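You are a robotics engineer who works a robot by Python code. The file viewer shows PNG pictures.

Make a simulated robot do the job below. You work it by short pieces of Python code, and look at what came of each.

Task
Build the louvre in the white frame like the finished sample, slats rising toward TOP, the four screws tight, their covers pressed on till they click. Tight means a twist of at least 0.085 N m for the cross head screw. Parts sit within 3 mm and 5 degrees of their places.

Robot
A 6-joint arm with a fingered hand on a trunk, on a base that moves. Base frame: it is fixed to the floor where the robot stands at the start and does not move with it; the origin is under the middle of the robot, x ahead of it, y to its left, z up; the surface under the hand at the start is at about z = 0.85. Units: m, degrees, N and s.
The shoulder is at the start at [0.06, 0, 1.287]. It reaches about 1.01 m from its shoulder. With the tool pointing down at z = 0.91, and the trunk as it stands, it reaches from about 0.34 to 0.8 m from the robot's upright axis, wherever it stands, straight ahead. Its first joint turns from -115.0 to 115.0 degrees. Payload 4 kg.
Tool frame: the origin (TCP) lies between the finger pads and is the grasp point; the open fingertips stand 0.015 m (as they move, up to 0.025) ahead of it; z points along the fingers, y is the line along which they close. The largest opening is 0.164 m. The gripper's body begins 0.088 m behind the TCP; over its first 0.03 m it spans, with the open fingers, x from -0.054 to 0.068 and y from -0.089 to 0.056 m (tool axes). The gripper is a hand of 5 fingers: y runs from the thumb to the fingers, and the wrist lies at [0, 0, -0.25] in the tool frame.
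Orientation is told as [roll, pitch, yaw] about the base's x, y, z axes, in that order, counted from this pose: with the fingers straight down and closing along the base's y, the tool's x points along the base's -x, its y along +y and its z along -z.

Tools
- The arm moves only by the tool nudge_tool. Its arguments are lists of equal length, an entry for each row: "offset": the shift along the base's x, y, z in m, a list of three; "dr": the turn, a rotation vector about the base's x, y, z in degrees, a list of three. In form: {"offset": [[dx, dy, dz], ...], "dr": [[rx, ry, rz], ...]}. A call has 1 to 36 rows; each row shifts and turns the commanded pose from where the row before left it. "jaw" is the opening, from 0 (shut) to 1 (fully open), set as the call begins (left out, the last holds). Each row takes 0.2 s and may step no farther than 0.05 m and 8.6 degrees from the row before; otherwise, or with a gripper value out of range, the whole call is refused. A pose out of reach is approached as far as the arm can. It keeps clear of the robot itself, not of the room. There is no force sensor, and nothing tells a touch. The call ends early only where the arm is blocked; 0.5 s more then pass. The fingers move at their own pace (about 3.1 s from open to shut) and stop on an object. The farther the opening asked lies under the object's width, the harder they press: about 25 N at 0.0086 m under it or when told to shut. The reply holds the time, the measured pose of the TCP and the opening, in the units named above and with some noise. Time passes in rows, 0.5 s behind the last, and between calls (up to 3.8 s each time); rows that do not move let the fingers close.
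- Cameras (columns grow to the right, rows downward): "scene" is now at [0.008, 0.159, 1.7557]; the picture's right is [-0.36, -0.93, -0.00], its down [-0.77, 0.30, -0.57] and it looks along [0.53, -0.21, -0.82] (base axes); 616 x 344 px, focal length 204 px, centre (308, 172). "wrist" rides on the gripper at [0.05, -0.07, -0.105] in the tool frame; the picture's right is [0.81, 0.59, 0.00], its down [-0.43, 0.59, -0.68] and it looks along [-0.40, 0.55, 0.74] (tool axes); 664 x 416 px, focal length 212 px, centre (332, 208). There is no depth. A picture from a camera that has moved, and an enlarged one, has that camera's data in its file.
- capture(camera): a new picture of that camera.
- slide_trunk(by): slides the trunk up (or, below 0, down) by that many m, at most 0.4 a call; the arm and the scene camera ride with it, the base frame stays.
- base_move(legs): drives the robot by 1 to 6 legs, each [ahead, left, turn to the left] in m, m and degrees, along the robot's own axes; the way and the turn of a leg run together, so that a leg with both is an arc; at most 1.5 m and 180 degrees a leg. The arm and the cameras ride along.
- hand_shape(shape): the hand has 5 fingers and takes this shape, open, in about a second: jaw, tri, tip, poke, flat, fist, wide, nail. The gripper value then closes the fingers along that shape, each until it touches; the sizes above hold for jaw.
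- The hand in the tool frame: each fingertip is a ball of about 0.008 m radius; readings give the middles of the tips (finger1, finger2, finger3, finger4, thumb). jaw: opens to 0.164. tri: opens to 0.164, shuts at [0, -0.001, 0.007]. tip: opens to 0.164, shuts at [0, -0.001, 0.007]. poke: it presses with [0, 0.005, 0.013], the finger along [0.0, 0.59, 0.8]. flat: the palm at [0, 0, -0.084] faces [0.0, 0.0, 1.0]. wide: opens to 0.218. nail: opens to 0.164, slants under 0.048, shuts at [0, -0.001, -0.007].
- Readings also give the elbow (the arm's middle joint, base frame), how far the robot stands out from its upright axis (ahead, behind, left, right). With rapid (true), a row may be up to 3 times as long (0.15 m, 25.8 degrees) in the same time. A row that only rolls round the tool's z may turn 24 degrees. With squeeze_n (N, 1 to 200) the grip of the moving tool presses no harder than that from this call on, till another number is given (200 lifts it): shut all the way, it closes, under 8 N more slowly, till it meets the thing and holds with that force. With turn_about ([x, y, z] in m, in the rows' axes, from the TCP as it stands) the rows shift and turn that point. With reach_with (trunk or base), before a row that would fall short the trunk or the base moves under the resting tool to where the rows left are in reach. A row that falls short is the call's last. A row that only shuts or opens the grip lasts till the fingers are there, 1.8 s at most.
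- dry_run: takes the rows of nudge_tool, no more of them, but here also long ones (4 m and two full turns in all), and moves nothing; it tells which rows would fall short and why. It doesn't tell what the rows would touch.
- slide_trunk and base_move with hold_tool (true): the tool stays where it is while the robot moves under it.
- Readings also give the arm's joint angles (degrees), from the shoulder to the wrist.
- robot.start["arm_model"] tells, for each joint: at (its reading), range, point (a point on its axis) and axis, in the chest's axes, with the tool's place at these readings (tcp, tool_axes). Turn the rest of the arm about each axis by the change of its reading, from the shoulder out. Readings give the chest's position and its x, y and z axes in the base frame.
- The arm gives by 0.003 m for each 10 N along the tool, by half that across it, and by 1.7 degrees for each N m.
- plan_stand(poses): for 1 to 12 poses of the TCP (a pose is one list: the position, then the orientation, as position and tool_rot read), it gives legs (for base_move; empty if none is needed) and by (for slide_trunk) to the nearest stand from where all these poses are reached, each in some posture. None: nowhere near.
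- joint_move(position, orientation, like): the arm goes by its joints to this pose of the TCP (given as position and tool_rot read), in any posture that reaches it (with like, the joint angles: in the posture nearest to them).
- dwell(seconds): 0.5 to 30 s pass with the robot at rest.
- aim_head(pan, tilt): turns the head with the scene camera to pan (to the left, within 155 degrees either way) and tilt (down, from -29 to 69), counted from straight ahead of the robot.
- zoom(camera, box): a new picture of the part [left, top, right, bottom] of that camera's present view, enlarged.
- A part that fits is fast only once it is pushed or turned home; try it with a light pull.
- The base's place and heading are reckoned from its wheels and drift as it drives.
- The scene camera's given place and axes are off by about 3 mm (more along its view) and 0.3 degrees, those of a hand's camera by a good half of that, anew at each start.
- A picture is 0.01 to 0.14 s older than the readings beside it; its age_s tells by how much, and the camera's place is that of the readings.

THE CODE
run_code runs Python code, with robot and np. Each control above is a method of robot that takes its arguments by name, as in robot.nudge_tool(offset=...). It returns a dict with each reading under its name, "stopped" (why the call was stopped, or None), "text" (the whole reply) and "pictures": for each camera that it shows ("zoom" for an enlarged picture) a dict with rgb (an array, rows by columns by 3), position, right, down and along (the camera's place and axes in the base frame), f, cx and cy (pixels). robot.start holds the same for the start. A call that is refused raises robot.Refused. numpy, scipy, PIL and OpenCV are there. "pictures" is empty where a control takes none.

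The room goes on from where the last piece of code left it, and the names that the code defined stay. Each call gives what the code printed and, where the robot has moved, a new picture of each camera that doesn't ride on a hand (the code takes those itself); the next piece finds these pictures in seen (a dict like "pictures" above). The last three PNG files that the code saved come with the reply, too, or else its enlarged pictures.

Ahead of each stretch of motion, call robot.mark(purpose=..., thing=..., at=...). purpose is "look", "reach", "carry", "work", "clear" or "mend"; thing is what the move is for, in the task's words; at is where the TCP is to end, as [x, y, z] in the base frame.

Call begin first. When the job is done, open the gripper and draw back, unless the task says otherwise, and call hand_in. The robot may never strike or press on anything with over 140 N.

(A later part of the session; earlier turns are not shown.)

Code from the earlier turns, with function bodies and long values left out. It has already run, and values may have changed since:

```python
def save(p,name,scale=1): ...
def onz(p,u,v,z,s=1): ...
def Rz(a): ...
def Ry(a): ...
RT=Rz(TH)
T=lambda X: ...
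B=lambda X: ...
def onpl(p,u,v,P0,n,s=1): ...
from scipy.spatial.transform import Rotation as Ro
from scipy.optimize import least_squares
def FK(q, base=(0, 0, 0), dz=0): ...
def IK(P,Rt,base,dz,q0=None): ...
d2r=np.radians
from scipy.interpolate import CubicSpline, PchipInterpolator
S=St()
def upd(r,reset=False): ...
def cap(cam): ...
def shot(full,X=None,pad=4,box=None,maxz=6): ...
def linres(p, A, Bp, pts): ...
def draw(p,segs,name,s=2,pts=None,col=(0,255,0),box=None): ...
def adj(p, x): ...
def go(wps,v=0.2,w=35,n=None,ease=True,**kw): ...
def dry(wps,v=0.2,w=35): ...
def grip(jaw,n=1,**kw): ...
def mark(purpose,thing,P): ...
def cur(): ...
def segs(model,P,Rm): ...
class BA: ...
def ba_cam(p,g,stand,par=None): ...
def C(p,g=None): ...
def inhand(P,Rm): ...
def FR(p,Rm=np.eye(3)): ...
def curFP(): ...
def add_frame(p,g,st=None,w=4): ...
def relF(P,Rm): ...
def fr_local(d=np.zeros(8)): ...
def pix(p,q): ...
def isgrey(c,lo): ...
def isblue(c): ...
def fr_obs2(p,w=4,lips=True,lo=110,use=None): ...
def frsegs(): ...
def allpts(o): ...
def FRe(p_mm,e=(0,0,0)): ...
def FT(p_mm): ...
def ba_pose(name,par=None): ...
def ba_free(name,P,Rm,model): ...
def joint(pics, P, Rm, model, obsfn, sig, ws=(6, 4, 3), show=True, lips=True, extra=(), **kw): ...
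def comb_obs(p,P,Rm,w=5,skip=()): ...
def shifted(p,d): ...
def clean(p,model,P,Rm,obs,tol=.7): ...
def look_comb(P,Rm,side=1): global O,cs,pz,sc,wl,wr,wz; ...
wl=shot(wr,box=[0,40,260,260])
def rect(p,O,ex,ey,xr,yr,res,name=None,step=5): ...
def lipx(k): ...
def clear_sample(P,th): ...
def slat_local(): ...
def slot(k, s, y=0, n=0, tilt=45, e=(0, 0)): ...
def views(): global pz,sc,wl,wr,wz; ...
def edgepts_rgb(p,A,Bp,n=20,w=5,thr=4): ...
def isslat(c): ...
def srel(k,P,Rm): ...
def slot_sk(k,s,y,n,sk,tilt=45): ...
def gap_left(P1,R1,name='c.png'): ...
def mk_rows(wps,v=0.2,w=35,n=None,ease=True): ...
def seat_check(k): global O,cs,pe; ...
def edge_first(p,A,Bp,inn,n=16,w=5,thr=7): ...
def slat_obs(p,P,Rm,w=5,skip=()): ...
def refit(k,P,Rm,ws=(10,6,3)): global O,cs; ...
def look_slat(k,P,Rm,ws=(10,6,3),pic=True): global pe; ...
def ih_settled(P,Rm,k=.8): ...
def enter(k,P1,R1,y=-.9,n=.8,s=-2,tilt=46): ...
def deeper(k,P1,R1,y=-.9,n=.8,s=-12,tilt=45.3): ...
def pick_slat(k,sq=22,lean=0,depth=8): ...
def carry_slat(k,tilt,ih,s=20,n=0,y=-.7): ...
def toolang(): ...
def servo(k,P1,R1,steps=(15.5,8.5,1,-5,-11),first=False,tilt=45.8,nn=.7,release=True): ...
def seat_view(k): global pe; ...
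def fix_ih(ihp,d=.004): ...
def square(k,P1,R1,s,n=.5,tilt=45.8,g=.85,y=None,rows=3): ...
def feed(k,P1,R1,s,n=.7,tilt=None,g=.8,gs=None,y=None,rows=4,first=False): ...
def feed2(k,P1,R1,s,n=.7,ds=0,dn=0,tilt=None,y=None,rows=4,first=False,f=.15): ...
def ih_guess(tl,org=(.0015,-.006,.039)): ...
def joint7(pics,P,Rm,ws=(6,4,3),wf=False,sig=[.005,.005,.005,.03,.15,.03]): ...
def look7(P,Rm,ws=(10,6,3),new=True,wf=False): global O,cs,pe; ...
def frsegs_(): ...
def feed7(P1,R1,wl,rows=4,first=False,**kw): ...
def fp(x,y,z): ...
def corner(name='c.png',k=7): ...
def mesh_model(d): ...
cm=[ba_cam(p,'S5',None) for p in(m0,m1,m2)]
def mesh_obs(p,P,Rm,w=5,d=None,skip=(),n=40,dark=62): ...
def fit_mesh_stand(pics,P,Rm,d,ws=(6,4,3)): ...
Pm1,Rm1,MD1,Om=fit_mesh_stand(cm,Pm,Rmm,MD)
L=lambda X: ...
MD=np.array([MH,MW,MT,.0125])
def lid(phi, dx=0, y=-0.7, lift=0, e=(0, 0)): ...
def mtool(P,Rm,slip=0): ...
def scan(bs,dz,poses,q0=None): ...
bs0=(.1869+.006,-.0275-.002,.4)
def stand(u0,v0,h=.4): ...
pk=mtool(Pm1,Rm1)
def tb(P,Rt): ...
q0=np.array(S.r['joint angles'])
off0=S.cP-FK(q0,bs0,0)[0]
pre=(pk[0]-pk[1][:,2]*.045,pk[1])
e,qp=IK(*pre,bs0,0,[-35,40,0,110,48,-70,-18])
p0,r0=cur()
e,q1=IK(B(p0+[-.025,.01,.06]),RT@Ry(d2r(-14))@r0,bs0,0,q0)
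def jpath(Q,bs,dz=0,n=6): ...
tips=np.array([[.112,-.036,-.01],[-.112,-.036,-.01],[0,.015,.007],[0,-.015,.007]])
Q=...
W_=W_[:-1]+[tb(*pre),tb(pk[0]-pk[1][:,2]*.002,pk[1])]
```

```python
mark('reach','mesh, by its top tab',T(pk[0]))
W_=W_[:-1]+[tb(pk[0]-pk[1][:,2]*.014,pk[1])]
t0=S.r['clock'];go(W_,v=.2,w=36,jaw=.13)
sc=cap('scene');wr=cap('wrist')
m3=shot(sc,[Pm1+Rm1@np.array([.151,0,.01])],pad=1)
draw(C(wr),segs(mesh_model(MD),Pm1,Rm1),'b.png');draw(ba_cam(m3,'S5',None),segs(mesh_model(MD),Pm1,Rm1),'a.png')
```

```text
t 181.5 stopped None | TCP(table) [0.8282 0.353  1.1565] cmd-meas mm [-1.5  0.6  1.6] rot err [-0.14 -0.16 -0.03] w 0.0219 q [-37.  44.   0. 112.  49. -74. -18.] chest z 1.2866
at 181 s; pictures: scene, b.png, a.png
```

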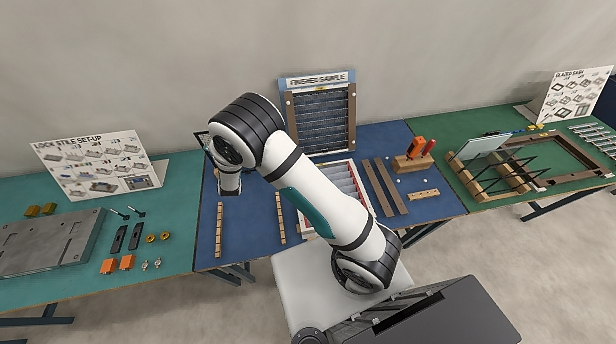

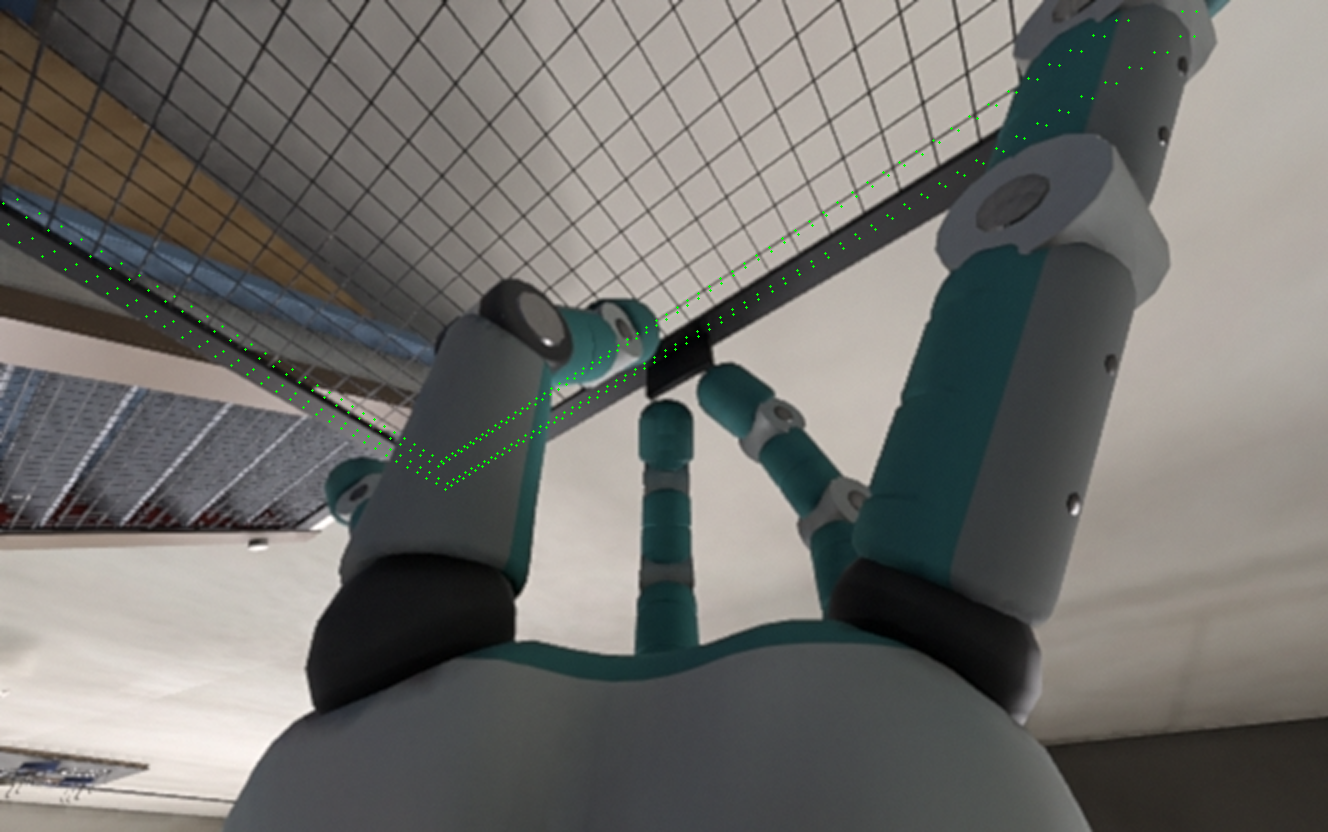

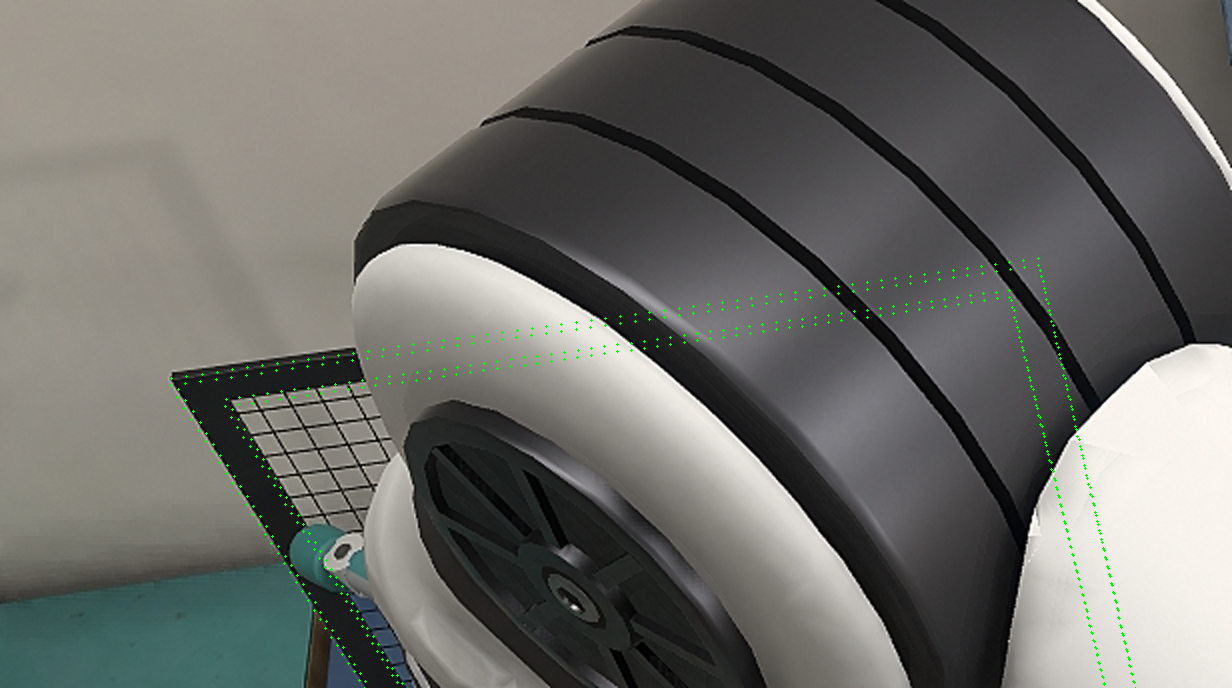

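```python
def fit_mesh2(pics,P,Rm,d,ws=(12,6,4,3),dsig=(.003,.003,.0005,.002),sig=[.008]*3+[.03]*3,extra=None,dark=62):
    sg=np.r_[sig,dsig,[.0006]*3,[.002]*3,[.0004]*3,[.0007]*3];x=np.zeros(len(sg))
    def un(x):
        y=x*sg;return P+Rm@y[:3],Rm@Ro.from_rotvec(y[3:6]).as_matrix(),d+y[6:10],[adj(c,y[10:16] if c['cam']=='wrist' else y[16:22]) for c in pics]
    for w in ws:
        P_,R_,d_,cs=un(x);O=[mesh_obs(c,P_,R_,w if c['cam']=='wrist' else min(w,6),d_,dark=dark if c['cam']=='scene' else dark+15) for c in cs]
        def res(x):
            P_,R_,d_,cs=un(x);M=mesh_model(d_)
            r=np.concatenate([linres(c,P_+R_@M[j][1],P_+R_@M[j][2],q) for c,o in zip(cs,O) for j,q in o])/(.5 if w<6 else 2)
            return np.r_[np.sign(r)*np.sqrt(np.log1p(r*r))*.6,x,extra(P_,R_) if extra else []]
        o=least_squares(res,x,max_nfev=40);x=o.x
    P_,R_,d_,cs=un(x);M=mesh_model(d_)
    for c,ob in zip(cs,O): print(' ',c['cam'],[(M[j][0],len(q),round(float(np.median(linres(c,P_+R_@M[j][1],P_+R_@M[j][2],q))),2)) for j,q in ob])
    print('  dims',(d_*1000).round(2),'sd',(np.sqrt(np.diag(np.linalg.inv(o.jac.T@o.jac)))*sg*1000).round(2)[:10],'shifts',(x*sg*1000)[10:].round(1))
    return P_,R_,d_,cs,O
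wr0=wr
Pm2,Rm2,MD2,cs,Om=fit_mesh2(cm+[C(wr)],Pm1-(Pm1-cm[0]['position'])*.005,Rm1,MD*[.995,.995,1,1])
print(T(Pm2),Ro.from_matrix((RT@Ry(d2r(-90))).T@Rm2).as_rotvec(degrees=True).round(2))
draw(cs[3],segs(mesh_model(MD2),Pm2,Rm2),'b.png',pts=allpts([Om[3]]))
A6=dict(sc=sc,smp=shot(sc,box=[265,65,375,165]),smp2=shot(sc,box=[270,100,373,158]),smp3=shot(sc,box=[270,72,373,130]),st=shot(sc,box=[330,150,445,222]),dr=shot(sc,box=[365,128,468,186]),sw=shot(sc,box=[365,160,468,218]),fr=shot(sc,box=[290,150,393,208]))
save(A6['smp'],'a.png',2);save(A6['st'],'c.png',2)
```

```text
scene [('oy-1b', 26, 0.04), ('ix-1b', 29, -0.07), ('ox1b', 38, 0.05), ('iy1b', 27, 0.03), ('ox-1f', 21, 2.83), ('iy-1f', 26, -0.04), ('oy1f', 26, -0.05), ('ix1f', 36, -0.09)]
  scene [('oy-1b', 26, 0.06), ('ox1b', 40, 0.09), ('iy1b', 19, -0.0), ('iy-1f', 27, -0.03), ('oy1f', 14, -0.1), ('ix1f', 36, -0.07)]
  scene [('oy-1b', 12, -0.08), ('ix-1b', 38, -0.02), ('iy1b', 22, 0.09), ('ox-1f', 11, 0.18), ('iy-1f', 15, 0.06), ('oy1f', 18, -0.01)]
  wrist [('iy-1b', 15, 0.08), ('ix1b', 21, 0.48), ('oy-1f', 8, -0.38), ('ox1f', 20, -0.43)]
  dims [317.12 291.9    3.3   12.49] sd [0.86 0.72 0.79 1.38 2.58 1.09 1.04 0.3  0.18 0.11] shifts [-0.4  0.2 -0.5 -0.8 -0.7 -1.  -0.1 -0.3 -0.   0.6 -0.5  0.1]
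[0.8577 0.3524 1.0099] [-0.33  0.05 -0.01]
at 181 s; pictures: b.png, a.png, c.png
```

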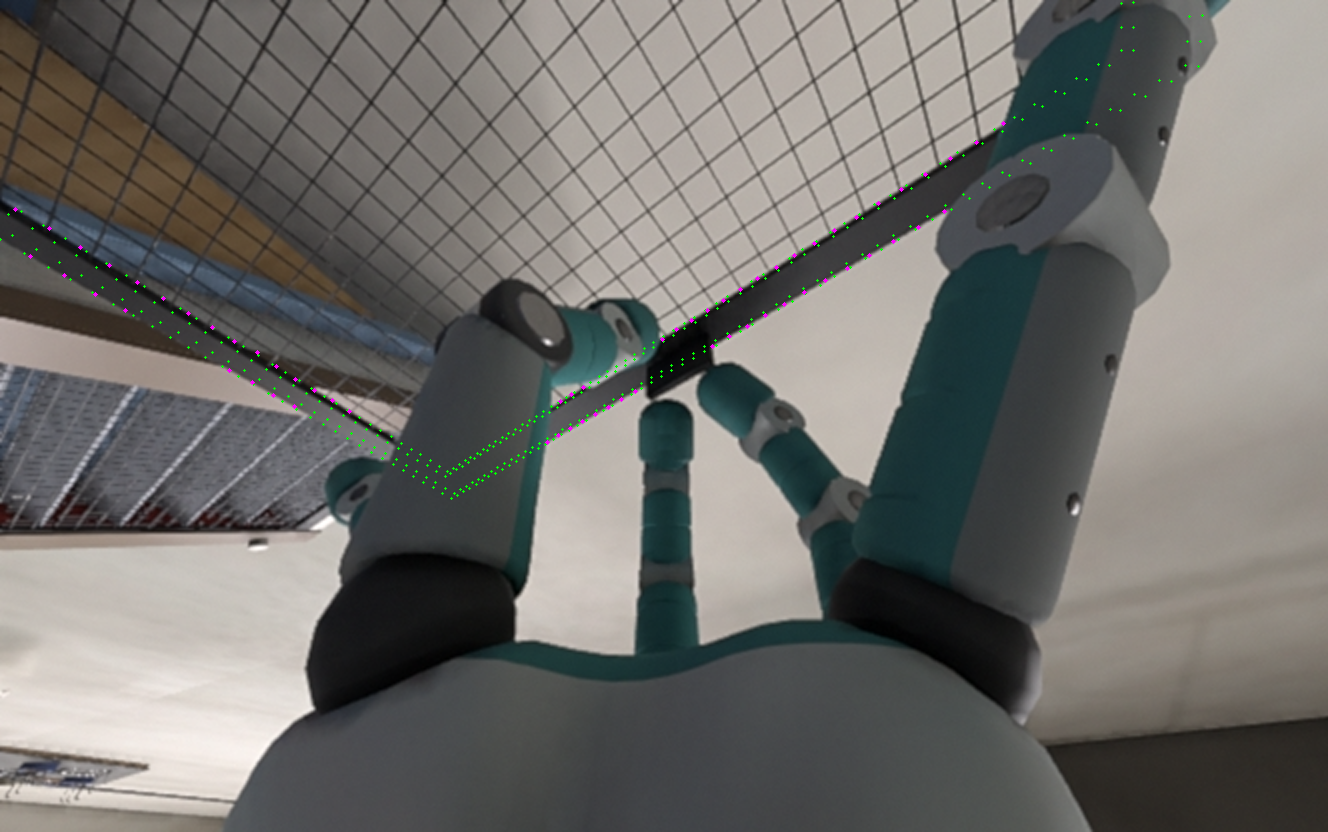

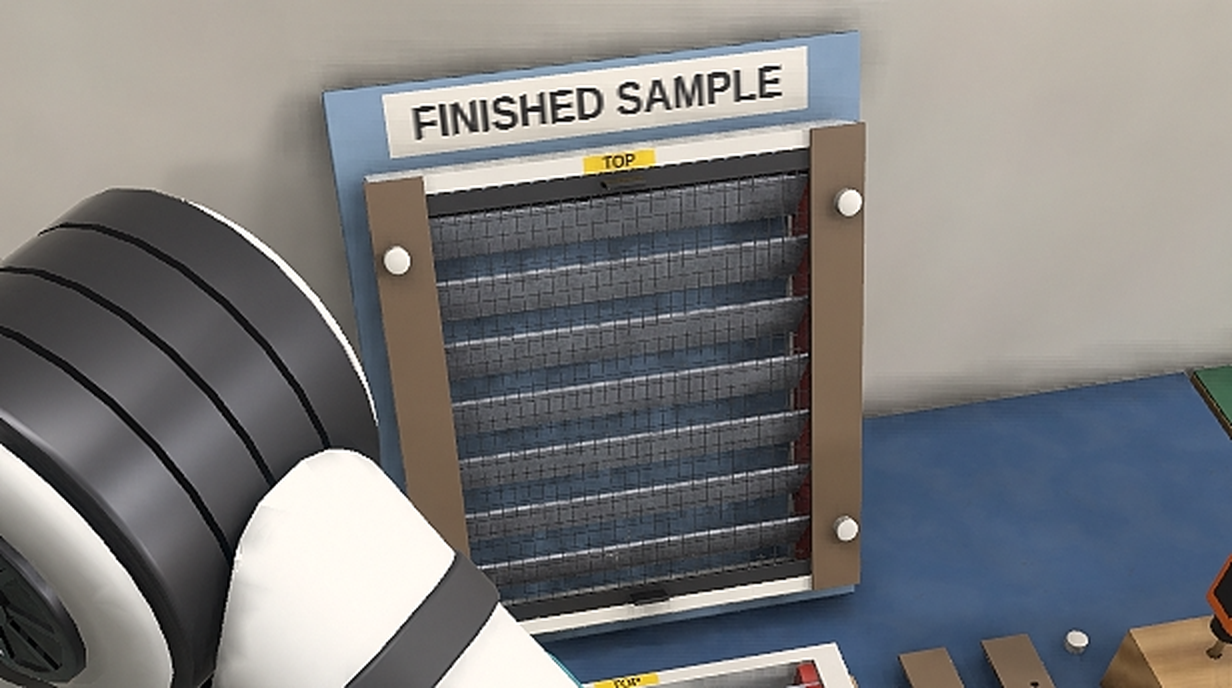

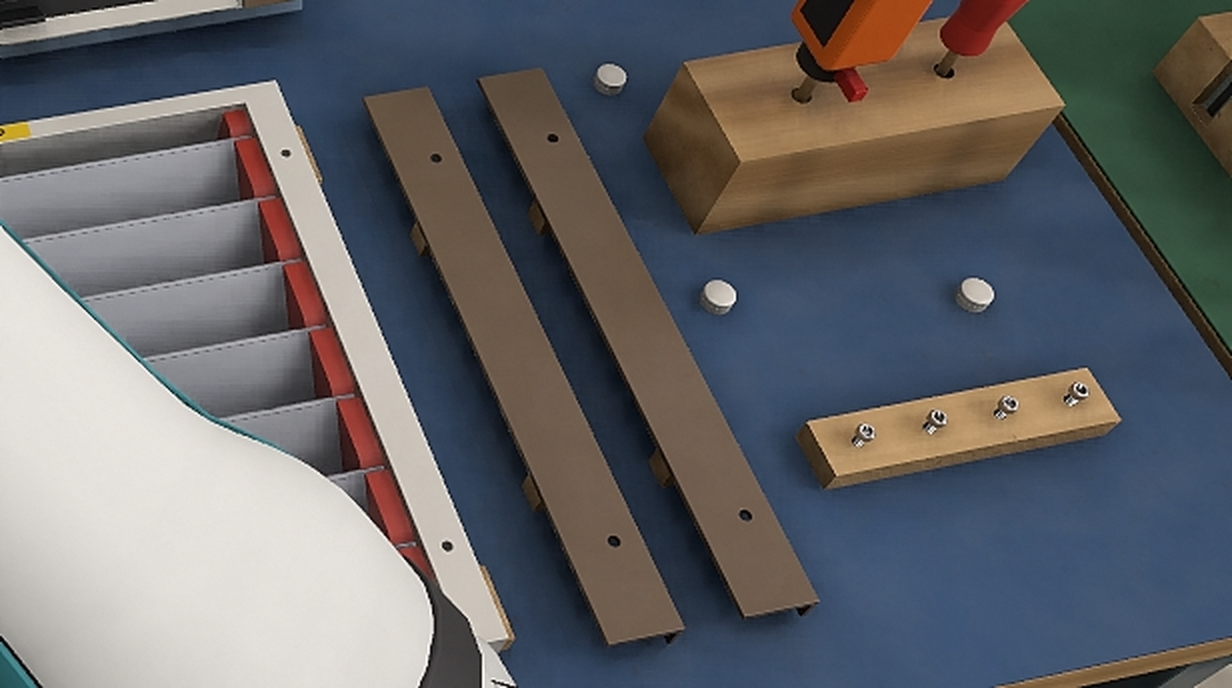

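```python
MDs=np.array([.3115,.2919,.0034,.01245]);Pm3=Pm2+Rm2[:,0]*(MD2[0]-MDs[0])/2
Pm2,Rm2,MD2,cs,Om=fit_mesh2(cm+[C(wr0)],Pm3,Rm2,MDs,ws=(3,3))
print(T(Pm2),Ro.from_matrix((RT@Ry(d2r(-90))).T@Rm2).as_rotvec(degrees=True).round(2),'bottom z',Pm2[2]-MD2[0]/2)
fr=Pm2+Rm2[:,2]*MD2[2];L=lambda X:(Rm2.T@(X-Pm2)*1000).round(1)
for c,root,free,low in((cs[1],[(289.5,177.3),(331,171.8)],[(290.3,195),(331,189)],[(291,198.4),(331.7,192.3)]),(cs[2],[(299.7,186),(330.3,180.5)],[(300.3,200.7),(331.2,195.5)],[(300.7,203),(332,197.8)])):
    r_=[onpl(c,*q,fr,Rm2[:,2]) for q in root];f_=[onpl(c,*q,r_[0]/2+r_[1]/2,Rm2[:,0]) for q in free];l_=[onpl(c,*q,f_[0]/2+f_[1]/2,Rm2[:,2]) for q in low]
    print([L(x) for x in r_+f_+l_])
wz=shot(wr0,box=[270,130,390,205]);c=adj(C(wz),np.array([-.4,.2,-.5,-.8,-.7,-1])/1000)
def tabsegs(P,Rm,x=.1497,z=.0207):
    out=[]
    for dx in(-.0016,.0016):
        pts=[P+Rm@np.array([x+dx,y,zz]) for y,zz in((-.014,.0034),(-.014,z),(.014,z),(.014,.0034))];out+=list(zip(pts[:-1],pts[1:]))
    return out
draw(c,tabsegs(Pm2,Rm2),'b.png');save(wz,'a.png',2)
# post height
for q in ((110,195),(139,191),(451,139),(479,135)): print([T(onz(cs[2],*q,z)).round(3) for z in(.925,)])
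for q in ((143,245),(171,242),(465,191),(491,188)): print(T(onz(cs[2],*q,.85)).round(3))
```

```text
scene [('oy-1b', 27, 0.06), ('ix-1b', 18, 0.09), ('ox1b', 38, -0.01), ('iy1b', 28, 0.0), ('ox-1f', 28, -0.11), ('iy-1f', 29, -0.06), ('oy1f', 26, -0.03), ('ix1f', 36, -0.03)]
  scene [('oy-1b', 27, 0.09), ('ox1b', 40, 0.03), ('iy1b', 20, 0.0), ('iy-1f', 27, -0.04), ('oy1f', 15, -0.05), ('ix1f', 36, -0.01)]
  scene [('oy-1b', 13, 0.03), ('ix-1b', 36, 0.09), ('iy1b', 22, 0.03), ('ox-1f', 24, -0.08), ('iy-1f', 15, 0.05), ('oy1f', 20, 0.02)]
  wrist [('iy-1b', 14, 0.13), ('ix1b', 21, 0.48), ('oy-1f', 9, -0.62), ('ox1f', 20, -0.52)]
  dims [312.32 291.91   3.49  12.45] sd [0.86 0.72 0.8  1.33 2.6  1.08 1.03 0.3  0.17 0.11] shifts [-0.4  0.1 -0.5 -0.6 -0.6 -1.1 -0.1 -0.2 -0.   0.6 -0.4  0.1]
[0.8579 0.3524 1.0123] [-0.33 -0.02 -0.02] bottom z 0.8561169116732602
[array([152.1,  13.9,   3.5]), array([151.8, -14. ,   3.5]), array([151.9,  13. ,  21. ]), array([151.9, -14.1,  20.8]), array([148.8,  13.6,  20.9]), array([149. , -13.7,  20.9])]
[array([-150.2,   13.5,    3.5]), array([-149.5,  -13.6,    3.5]), array([-149.9,   13.4,   19.9]), array([-149.9,  -13.6,   19.8]), array([-153.4,   13.9,   19.9]), array([-153.4,  -13.5,   19.9])]
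[array([0.83 , 0.505, 0.925])]
[array([0.829, 0.482, 0.925])]
[array([0.829, 0.224, 0.925])]
[array([0.829, 0.2  , 0.925])]
[0.829 0.505 0.85 ]
[0.827 0.481 0.85 ]
[0.827 0.223 0.85 ]
[0.825 0.2   0.85 ]
at 181 s; pictures: b.png, a.png
```

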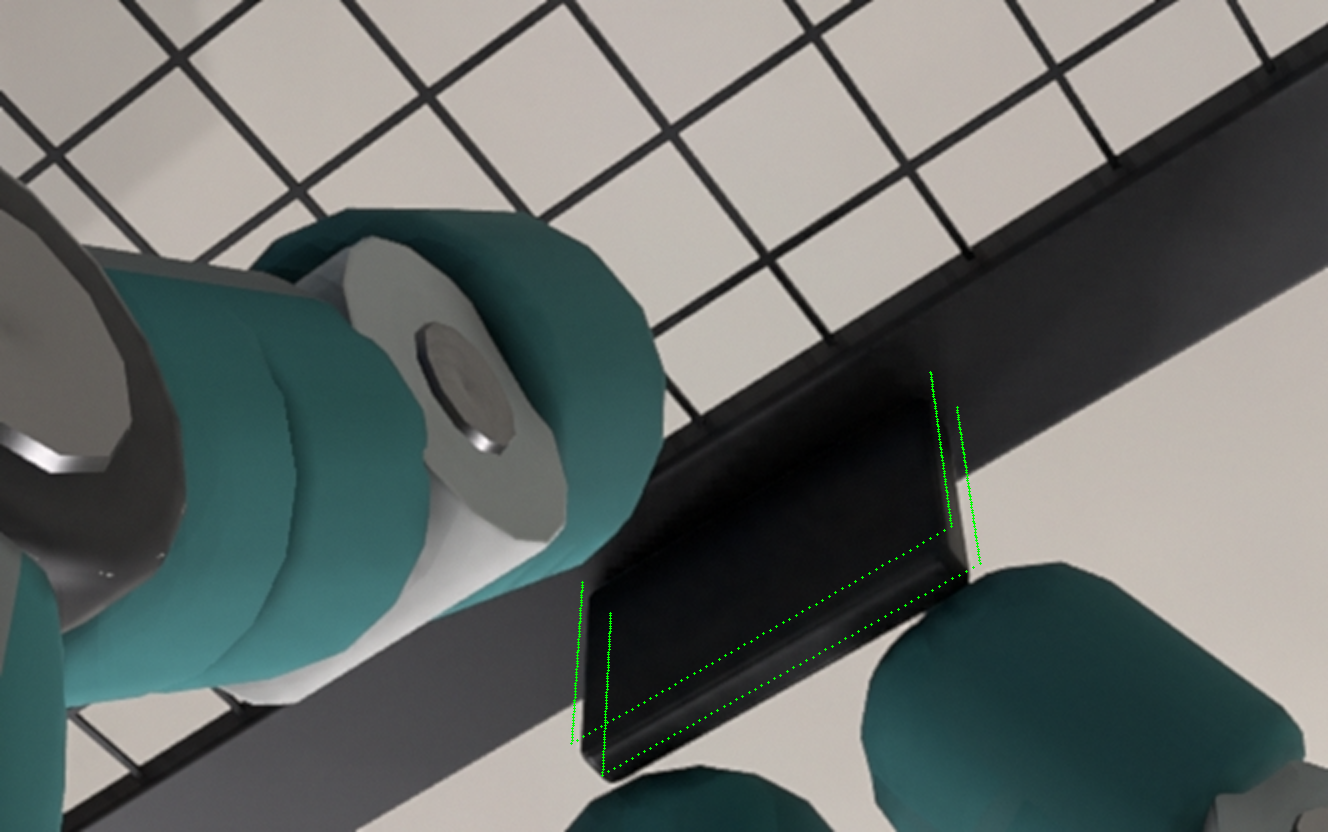

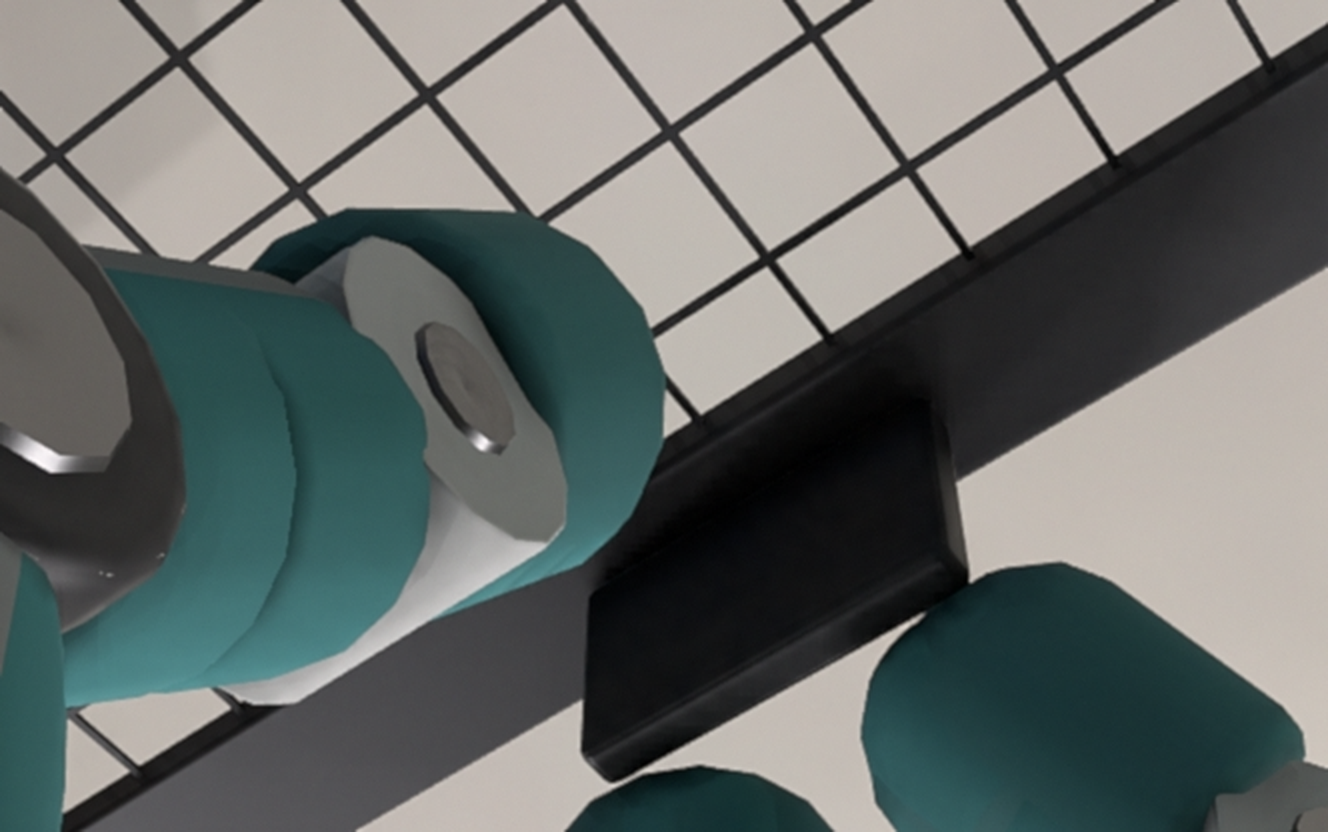

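```python
MH,MW,MT=.3123,.2919,.0035;MD=np.array([MH,MW,MT,.0125]);TABP=np.array([.1506,0,.0212])
pk=mtool(Pm2,Rm2);tg=tb(*pk);tg=(tg[0]+np.array([-.001,0,.0005]),tg[1]);p0,r0=cur()
mark('reach','mesh, by its top tab',tg[0])
go([(p0+[.004,0,.0035],tg[1]),tg],n=3,jaw=.09)
r=grip(0,n=1,squeeze_n=18);print(r['fingertips'])
ihm=inhand(Pm2,Rm2);print(ihm)
wr=cap('wrist');wz=shot(wr,box=[270,130,390,205]);save(wz,'a.png',2);save(wr,'b.png',2)
```

```text
t 182.6 stopped None | TCP(table) [0.8376 0.352  1.1626] cmd-meas mm [-1.9  0.4  0.8] rot err [0.22 0.08 0.12] w 0.0153 q [-36.  44.   0. 112.  49. -73. -18.] chest z 1.2866
t 184.1 stopped None | TCP(table) [0.8384 0.3523 1.1627] cmd-meas mm [-2.7  0.1  0.7] rot err [0.12 0.08 0.12] w 0.0055 q [-36.  44.   0. 112.  49. -73. -18.] chest z 1.2866
[[0.1014, -0.032, -0.0014], [0.0056, 0.0081, 0.0061], [-0.008, 0.0088, 0.0059], [-0.1019, -0.0328, -0.0023], [-0.0005, -0.0061, 0.0048]]
(array([ 0.0004, -0.1505,  0.0193]), array([[-0.0021,  1.    , -0.0021],
       [ 1.    ,  0.0021,  0.0015],
       [ 0.0015, -0.0021, -1.    ]]))
at 184 s; pictures: scene, a.png, b.png
```

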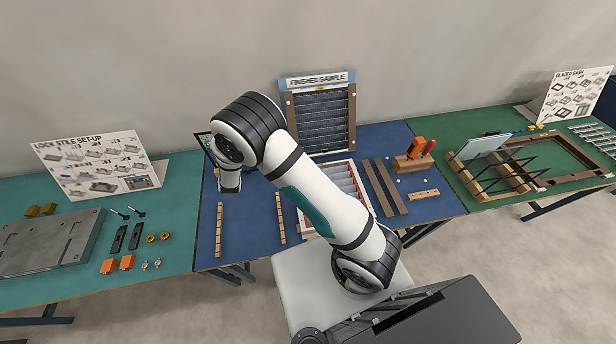

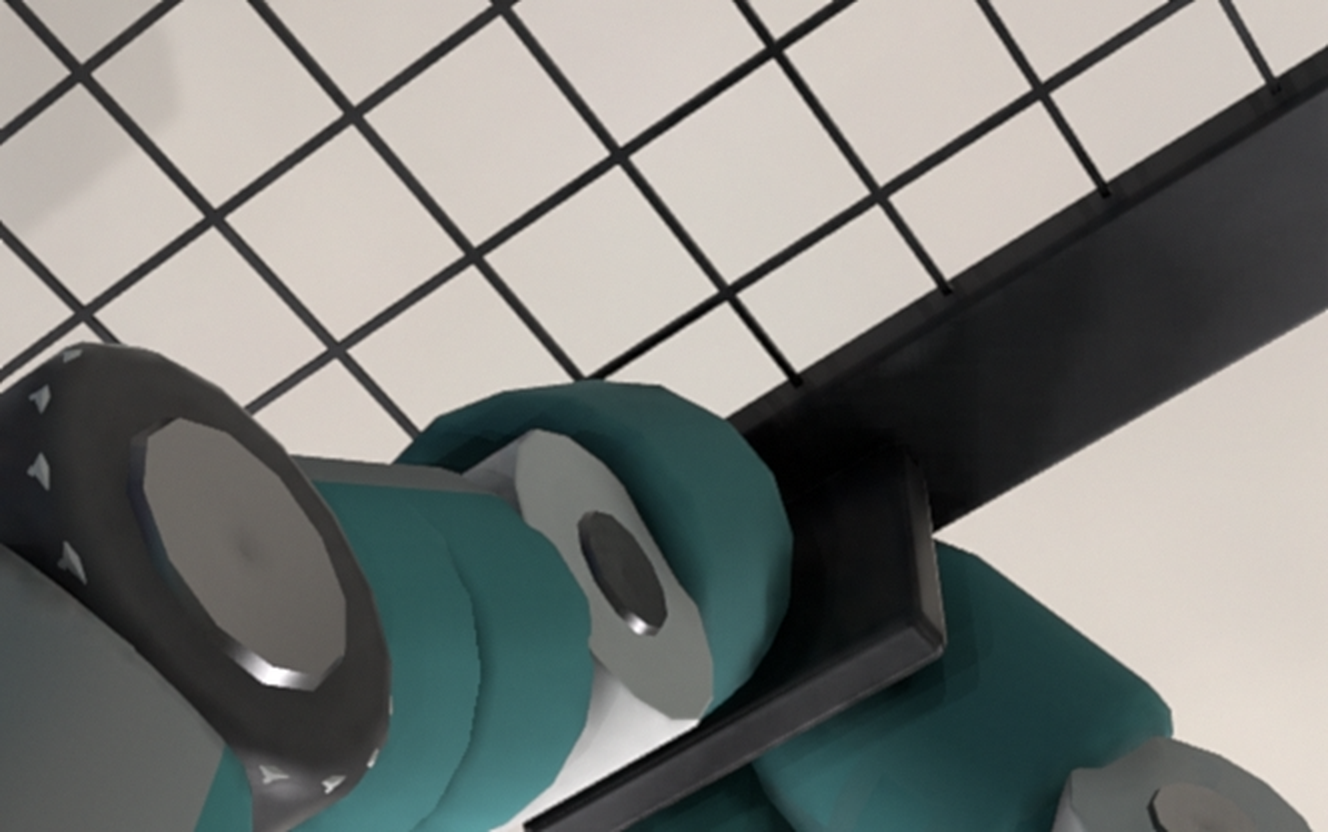

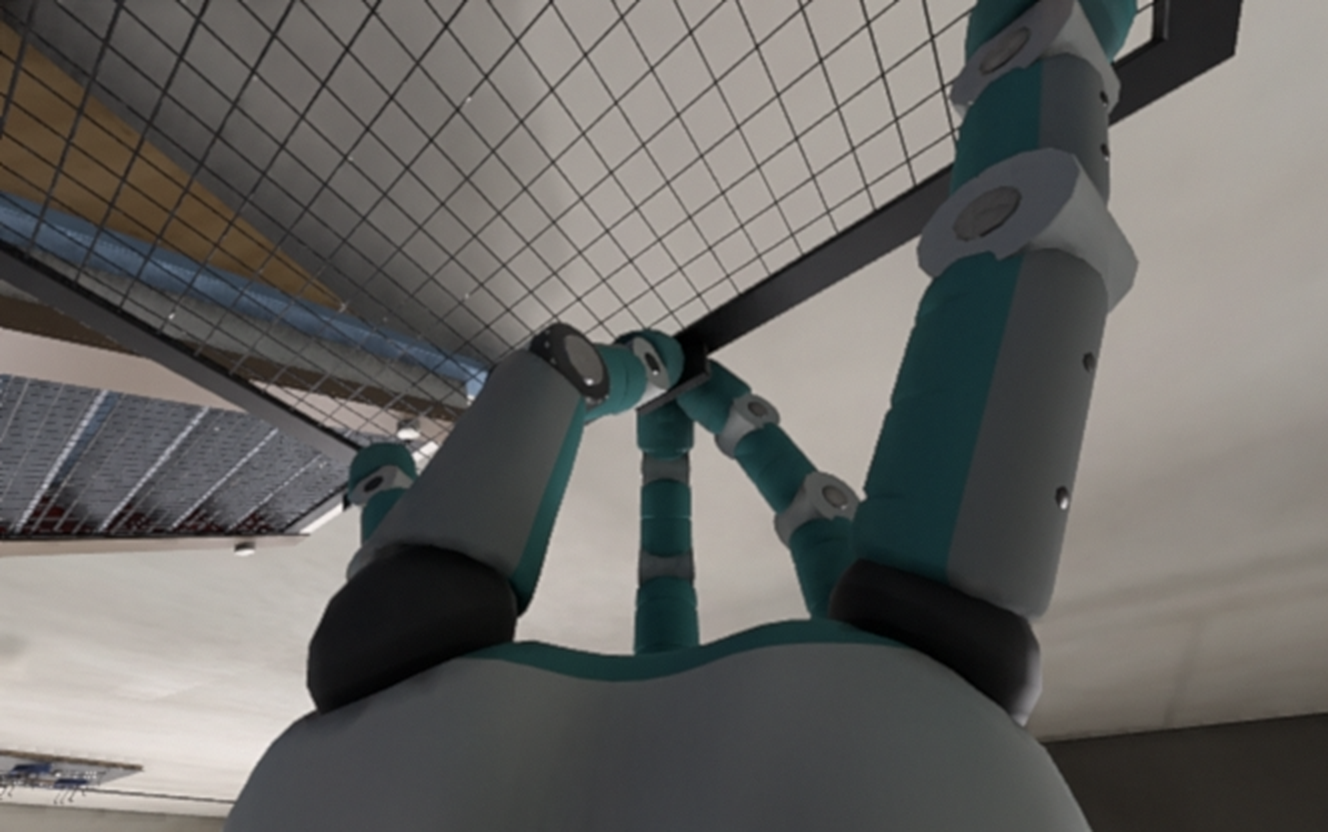

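```python
p0,r0=cur();p0=p0+[-.001,0,0]
mark('carry','mesh out of its stand',p0+[0,0,.088])
go([(p0+[0,0,.02],r0),(p0+[0,0,.088],r0)],v=.085)
def mview():
    global sc,wr,wz,wl
    sc=cap('scene');wr=cap('wrist');wz=shot(wr,box=[330,0,664,209]);wl=shot(wr,box=[0,40,330,247])
mview();Pg,Rg=S.P+S.R@ihm[0],S.R@ihm[1]
mz=shot(sc,[Pg+Rg@np.array([a*.16,b*.15,0]) for a in(-1,1) for b in(-1,1)],pad=5)
draw(C(wr),segs(mesh_model(MD),Pg,Rg),'b.png');draw(ba_cam(mz,'S5',None),segs(mesh_model(MD),Pg,Rg),'a.png');print(S.r['fingertips'])
```

```text
t 185.9 stopped None | TCP(table) [0.8367 0.3512 1.2512] cmd-meas mm [-2.   1.2  0.2] rot err [ 0.22 -0.02  0.12] w 0.0054 q [-36.  32.   0. 114.  51. -67. -26.] chest z 1.2866
[[0.0887, -0.0293, 0.0058], [0.0056, 0.0081, 0.0061], [-0.008, 0.0088, 0.0059], [-0.0904, -0.03, 0.0049], [-0.0005, -0.0061, 0.0048]]
at 186 s; pictures: scene, b.png, a.png
```

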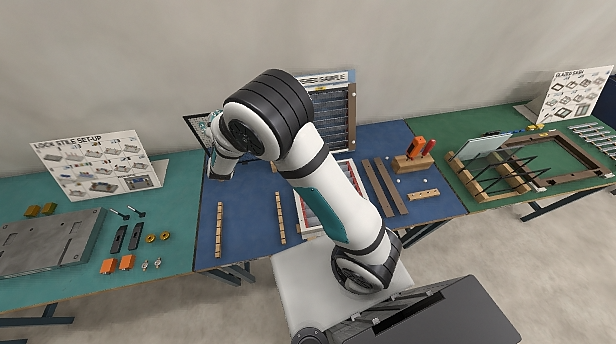

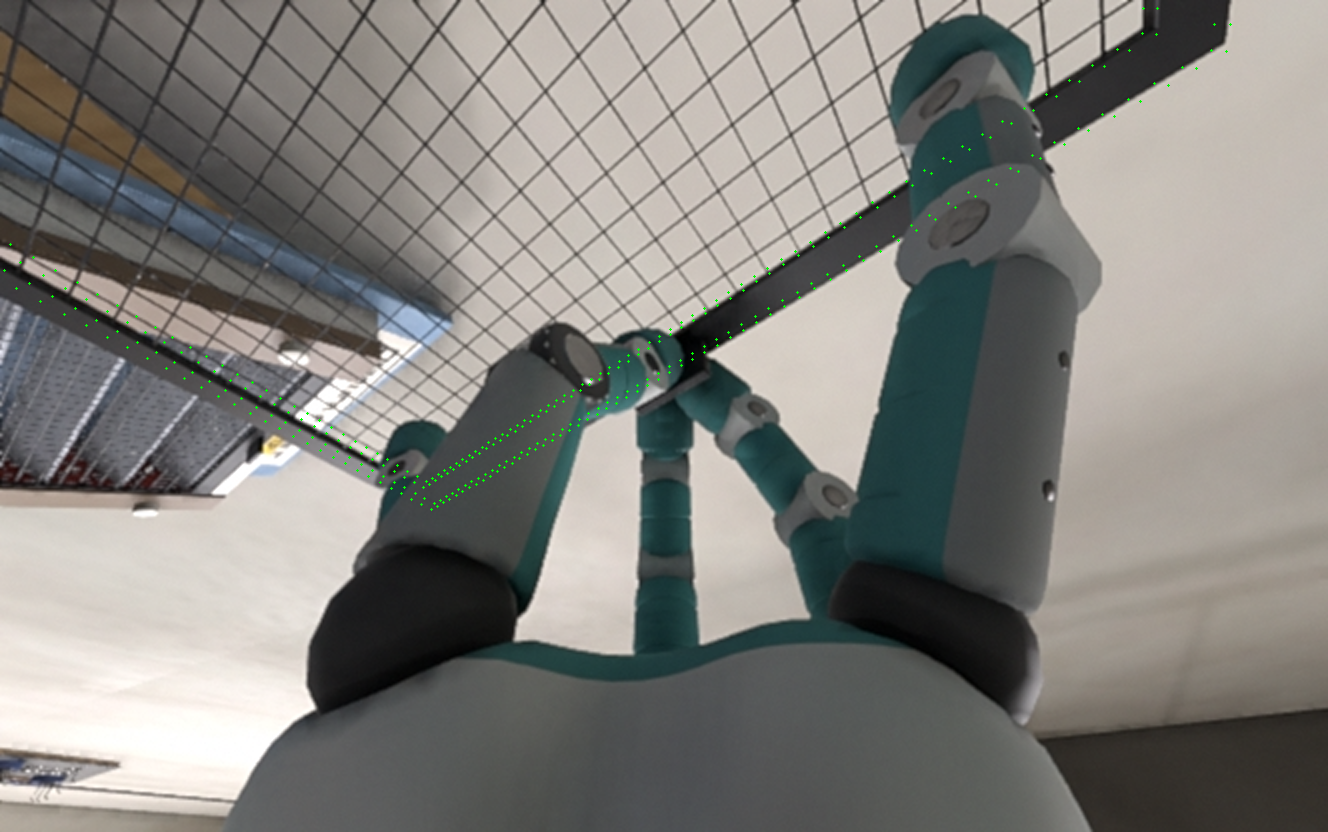

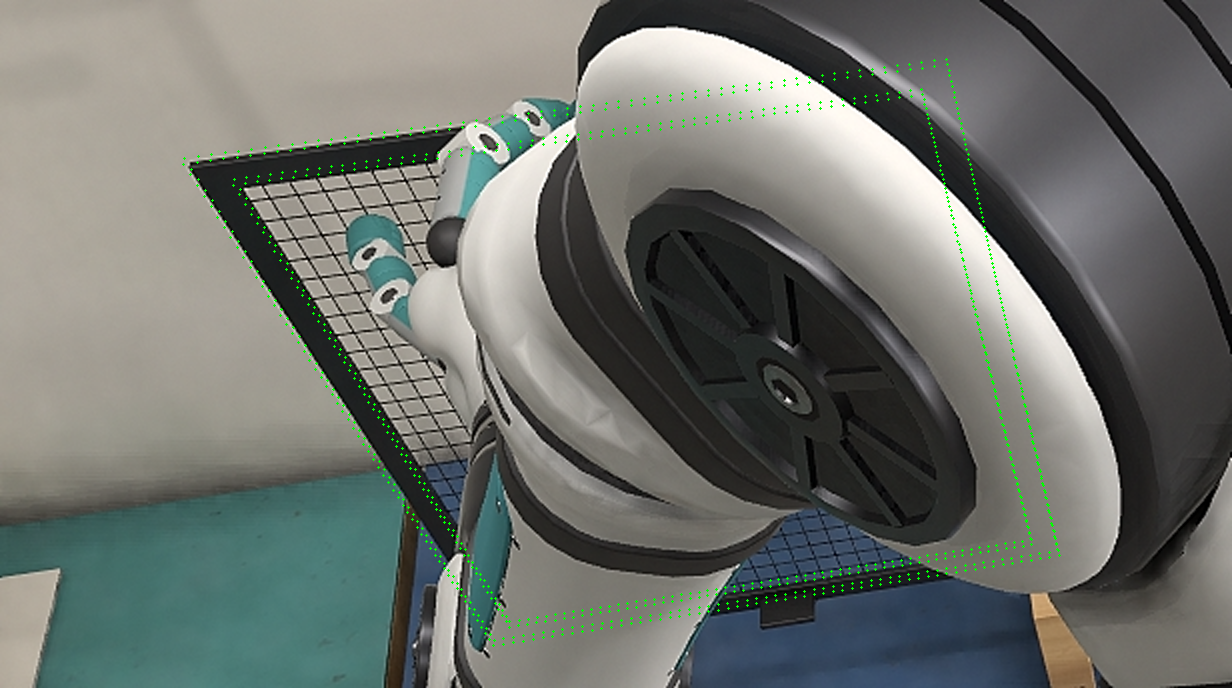

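```python
mark('carry','mesh toward the frame',cur()[0]+[-.2537,-.0407,0])
r=robot.base_move(legs=[[-.2569,.0033,0]]);upd(r,True);print(r['stopped'],r['robot x, y, heading'],r['chest position'],r['clock'],T(S.P),r['joint angles'])
mview()
Xf=[FR(x)[0] for x in([-.18,.2,.05],[.18,.2,.05],[.18,-.19,.05],[-.18,-.19,.05])]
pz=shot(sc,Xf);draw(ba_cam(pz,'S5',None),frsegs_(),'a.png');save(wr,'b.png',2)
```

```text
None [-0.0645, -0.0256, 0.7] [-0.0596, -0.025, 1.2877] 187.9 [0.588  0.3156 1.2506] [-35.9, 31.7, 0.0, 114.4, 51.2, -67.3, -25.8]
at 188 s; pictures: scene, a.png, b.png
```

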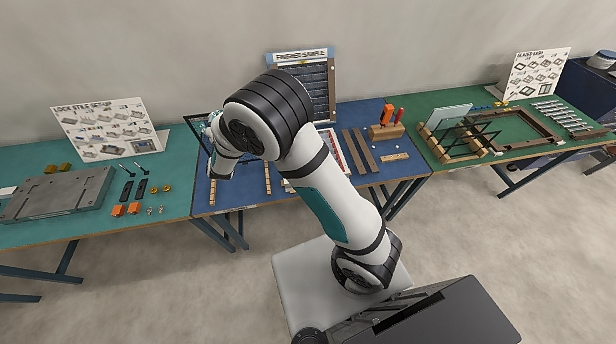

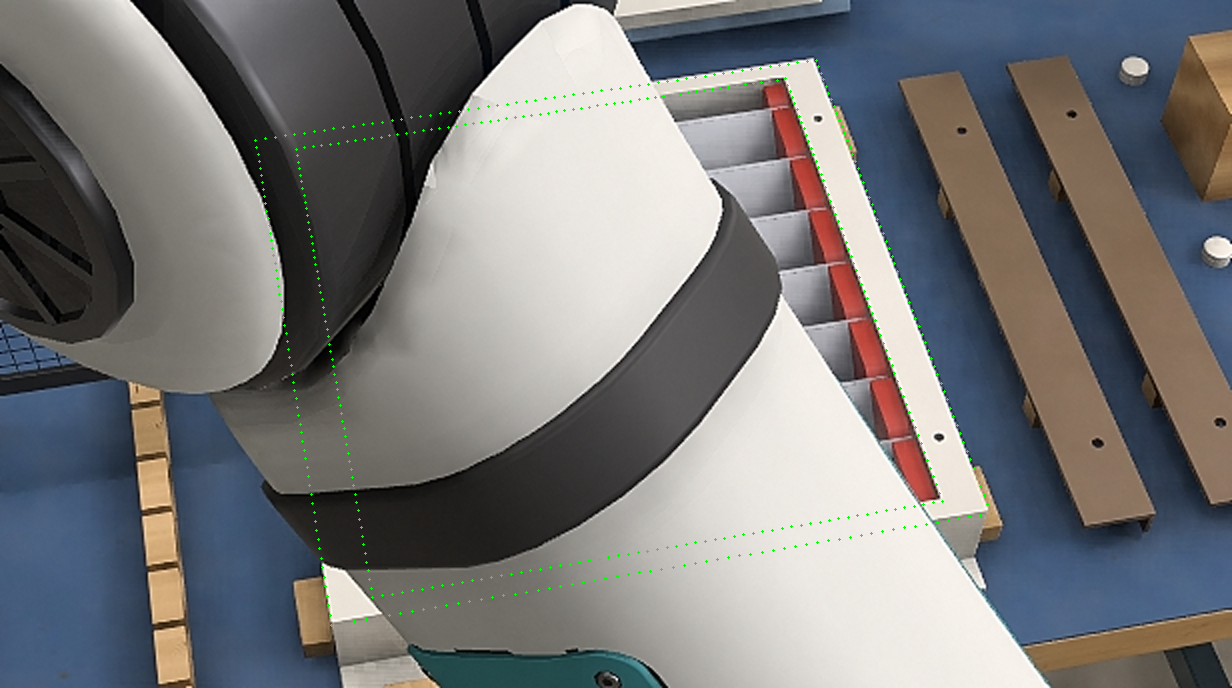

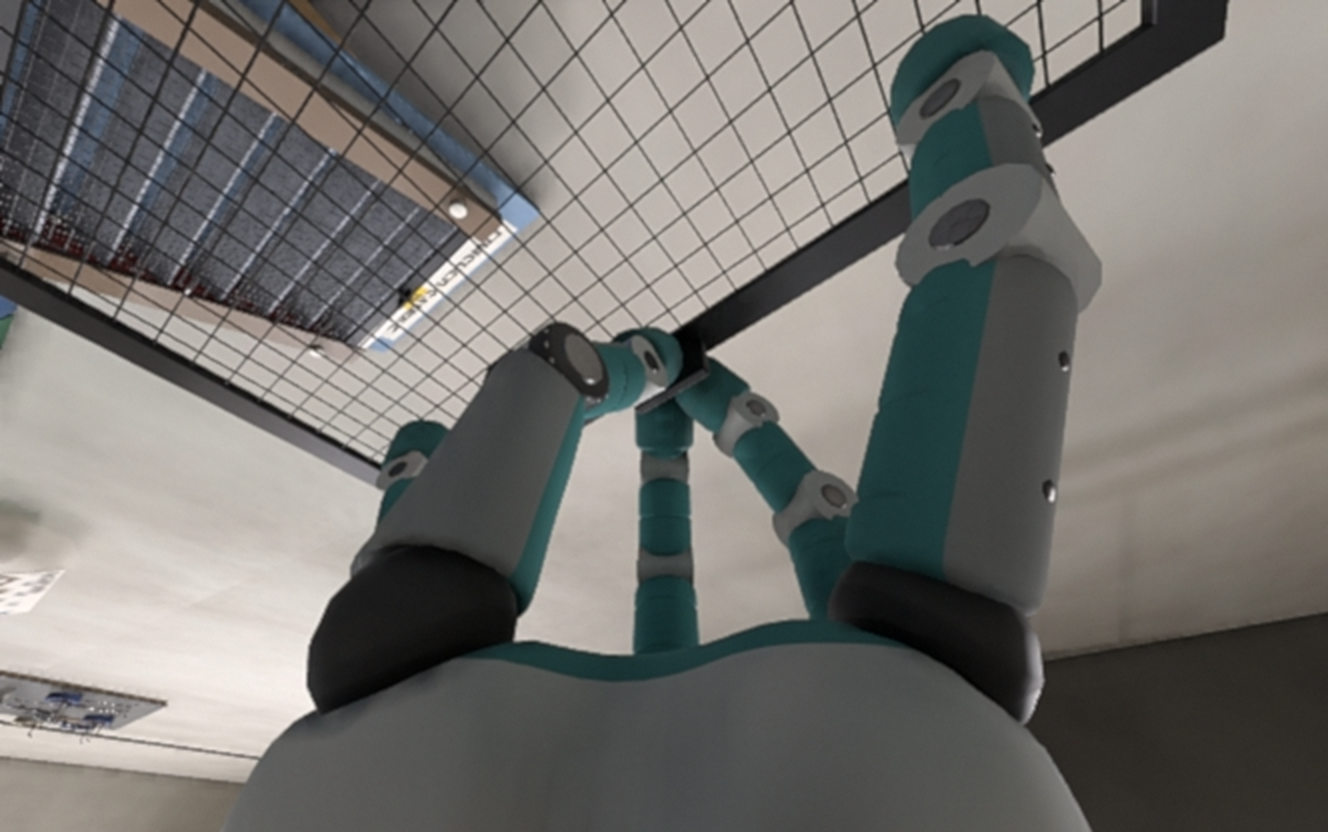

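```python
S.FP,S.FRm=ba_pose('frame');F0=(S.FP.copy(),S.FRm.copy());_ba_pose_old=ba_pose
def ba_pose(name,par=None):
    return (S.FP,S.FRm) if name=='frame' else _ba_pose_old(name,par)
def register(pics,ws=(4,3),sig=(.003,.003,.004),lips=False,skip=(),quiet=False):
    P0,R0_=S.FP.copy(),S.FRm.copy();sg=np.array(sig);x=np.zeros(3);MF=fr_local(BA.par['fdim'])
    un=lambda x:(P0+[*(x*sg)[:2],0],Rz((x*sg)[2])@R0_)
    for w in ws:
        S.FP,S.FRm=un(x);O=[[(j,q) for j,q in fr_obs2(c,w=w,lips=lips) if j not in skip] for c in pics]
        def res(x):
            P_,R_=un(x);r=np.concatenate([linres(c,P_+R_@MF[j][1],P_+R_@MF[j][2],q) for c,o in zip(pics,O) for j,q in o])/.5
            return np.r_[np.sign(r)*np.sqrt(np.log1p(r*r))*.6,x]
        x=least_squares(res,x).x
    S.FP,S.FRm=un(x)
    if not quiet:
        for c,o in zip(pics,O): print(' ',[(j,len(q),round(float(np.median(linres(c,S.FP+S.FRm@MF[j][1],S.FP+S.FRm@MF[j][2],q))),2)) for j,q in o])
    print('  frame shift (table)',(T(S.FP-F0[0])*1000).round(2),'yaw',np.degrees(Ro.from_matrix(S.FRm@F0[1].T).as_rotvec()[2]).round(3))
    return O
def SC(p): return ba_cam(p,'S5',None)
Oreg=register([SC(pz)]);pz_reg=pz
Pg,Rg=S.P+S.R@ihm[0],S.R@ihm[1]
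mz=shot(sc,[Pg+Rg@np.array([a*.16,b*.15,0]) for a in(-1,1) for b in(-1,1)],pad=5)
def pinch_c(P_,R_): 
    d=R_.T@(S.P-P_)-np.array([.1503,0,.0195]);return d/np.array([.0012,.002,.002])
Pq,Rq,_,cs,Om=fit_mesh2([SC(mz),C(wr),C(wz),C(wl)],Pg,Rg,MD,ws=(12,8,4,3),dsig=(.0002,.0002,.0001,.0001),extra=pinch_c)
ihm2=inhand(Pq,Rq);print(ihm2[0],Ro.from_matrix(ihm[1].T@ihm2[1]).as_rotvec(degrees=True).round(2))
draw(cs[1],segs(mesh_model(MD),Pq,Rq),'b.png',pts=allpts([Om[1]]));draw(cs[0],segs(mesh_model(MD),Pq,Rq),'a.png',pts=allpts([Om[0]]))
```

```text
[(1, 11, -0.11), (4, 39, -0.0), (5, 15, -0.01), (7, 7, -0.13)]
  frame shift (table) [1.62 0.92 0.  ] yaw 0.058
  scene [('ix-1b', 16, 0.03), ('ox1b', 12, 0.05), ('iy1b', 19, 0.07), ('ox-1f', 12, -0.1), ('oy1f', 17, -0.05), ('ix1f', 11, -0.11)]
  wrist [('iy-1b', 14, 0.28), ('ix1b', 17, 0.26), ('oy-1f', 9, -0.24), ('ox1f', 17, -0.27)]
  wrist [('ix1b', 15, 0.06), ('ox1f', 15, -0.07)]
  wrist [('iy-1b', 17, 0.05), ('oy-1f', 8, -0.1)]
  dims [312.31 291.9    3.41  12.39] sd [0.53 0.73 0.6  2.77 1.73 1.65 0.19 0.2  0.08 0.08] shifts [-0.1  0.2 -0.5  1.1 -0.7 -0.3 -0.1 -0.3 -0.1  1.  -0.3  0.3]
[-0.0029 -0.1517  0.0191] [-1.11  0.12  0.86]
at 188 s; pictures: b.png, a.png
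```

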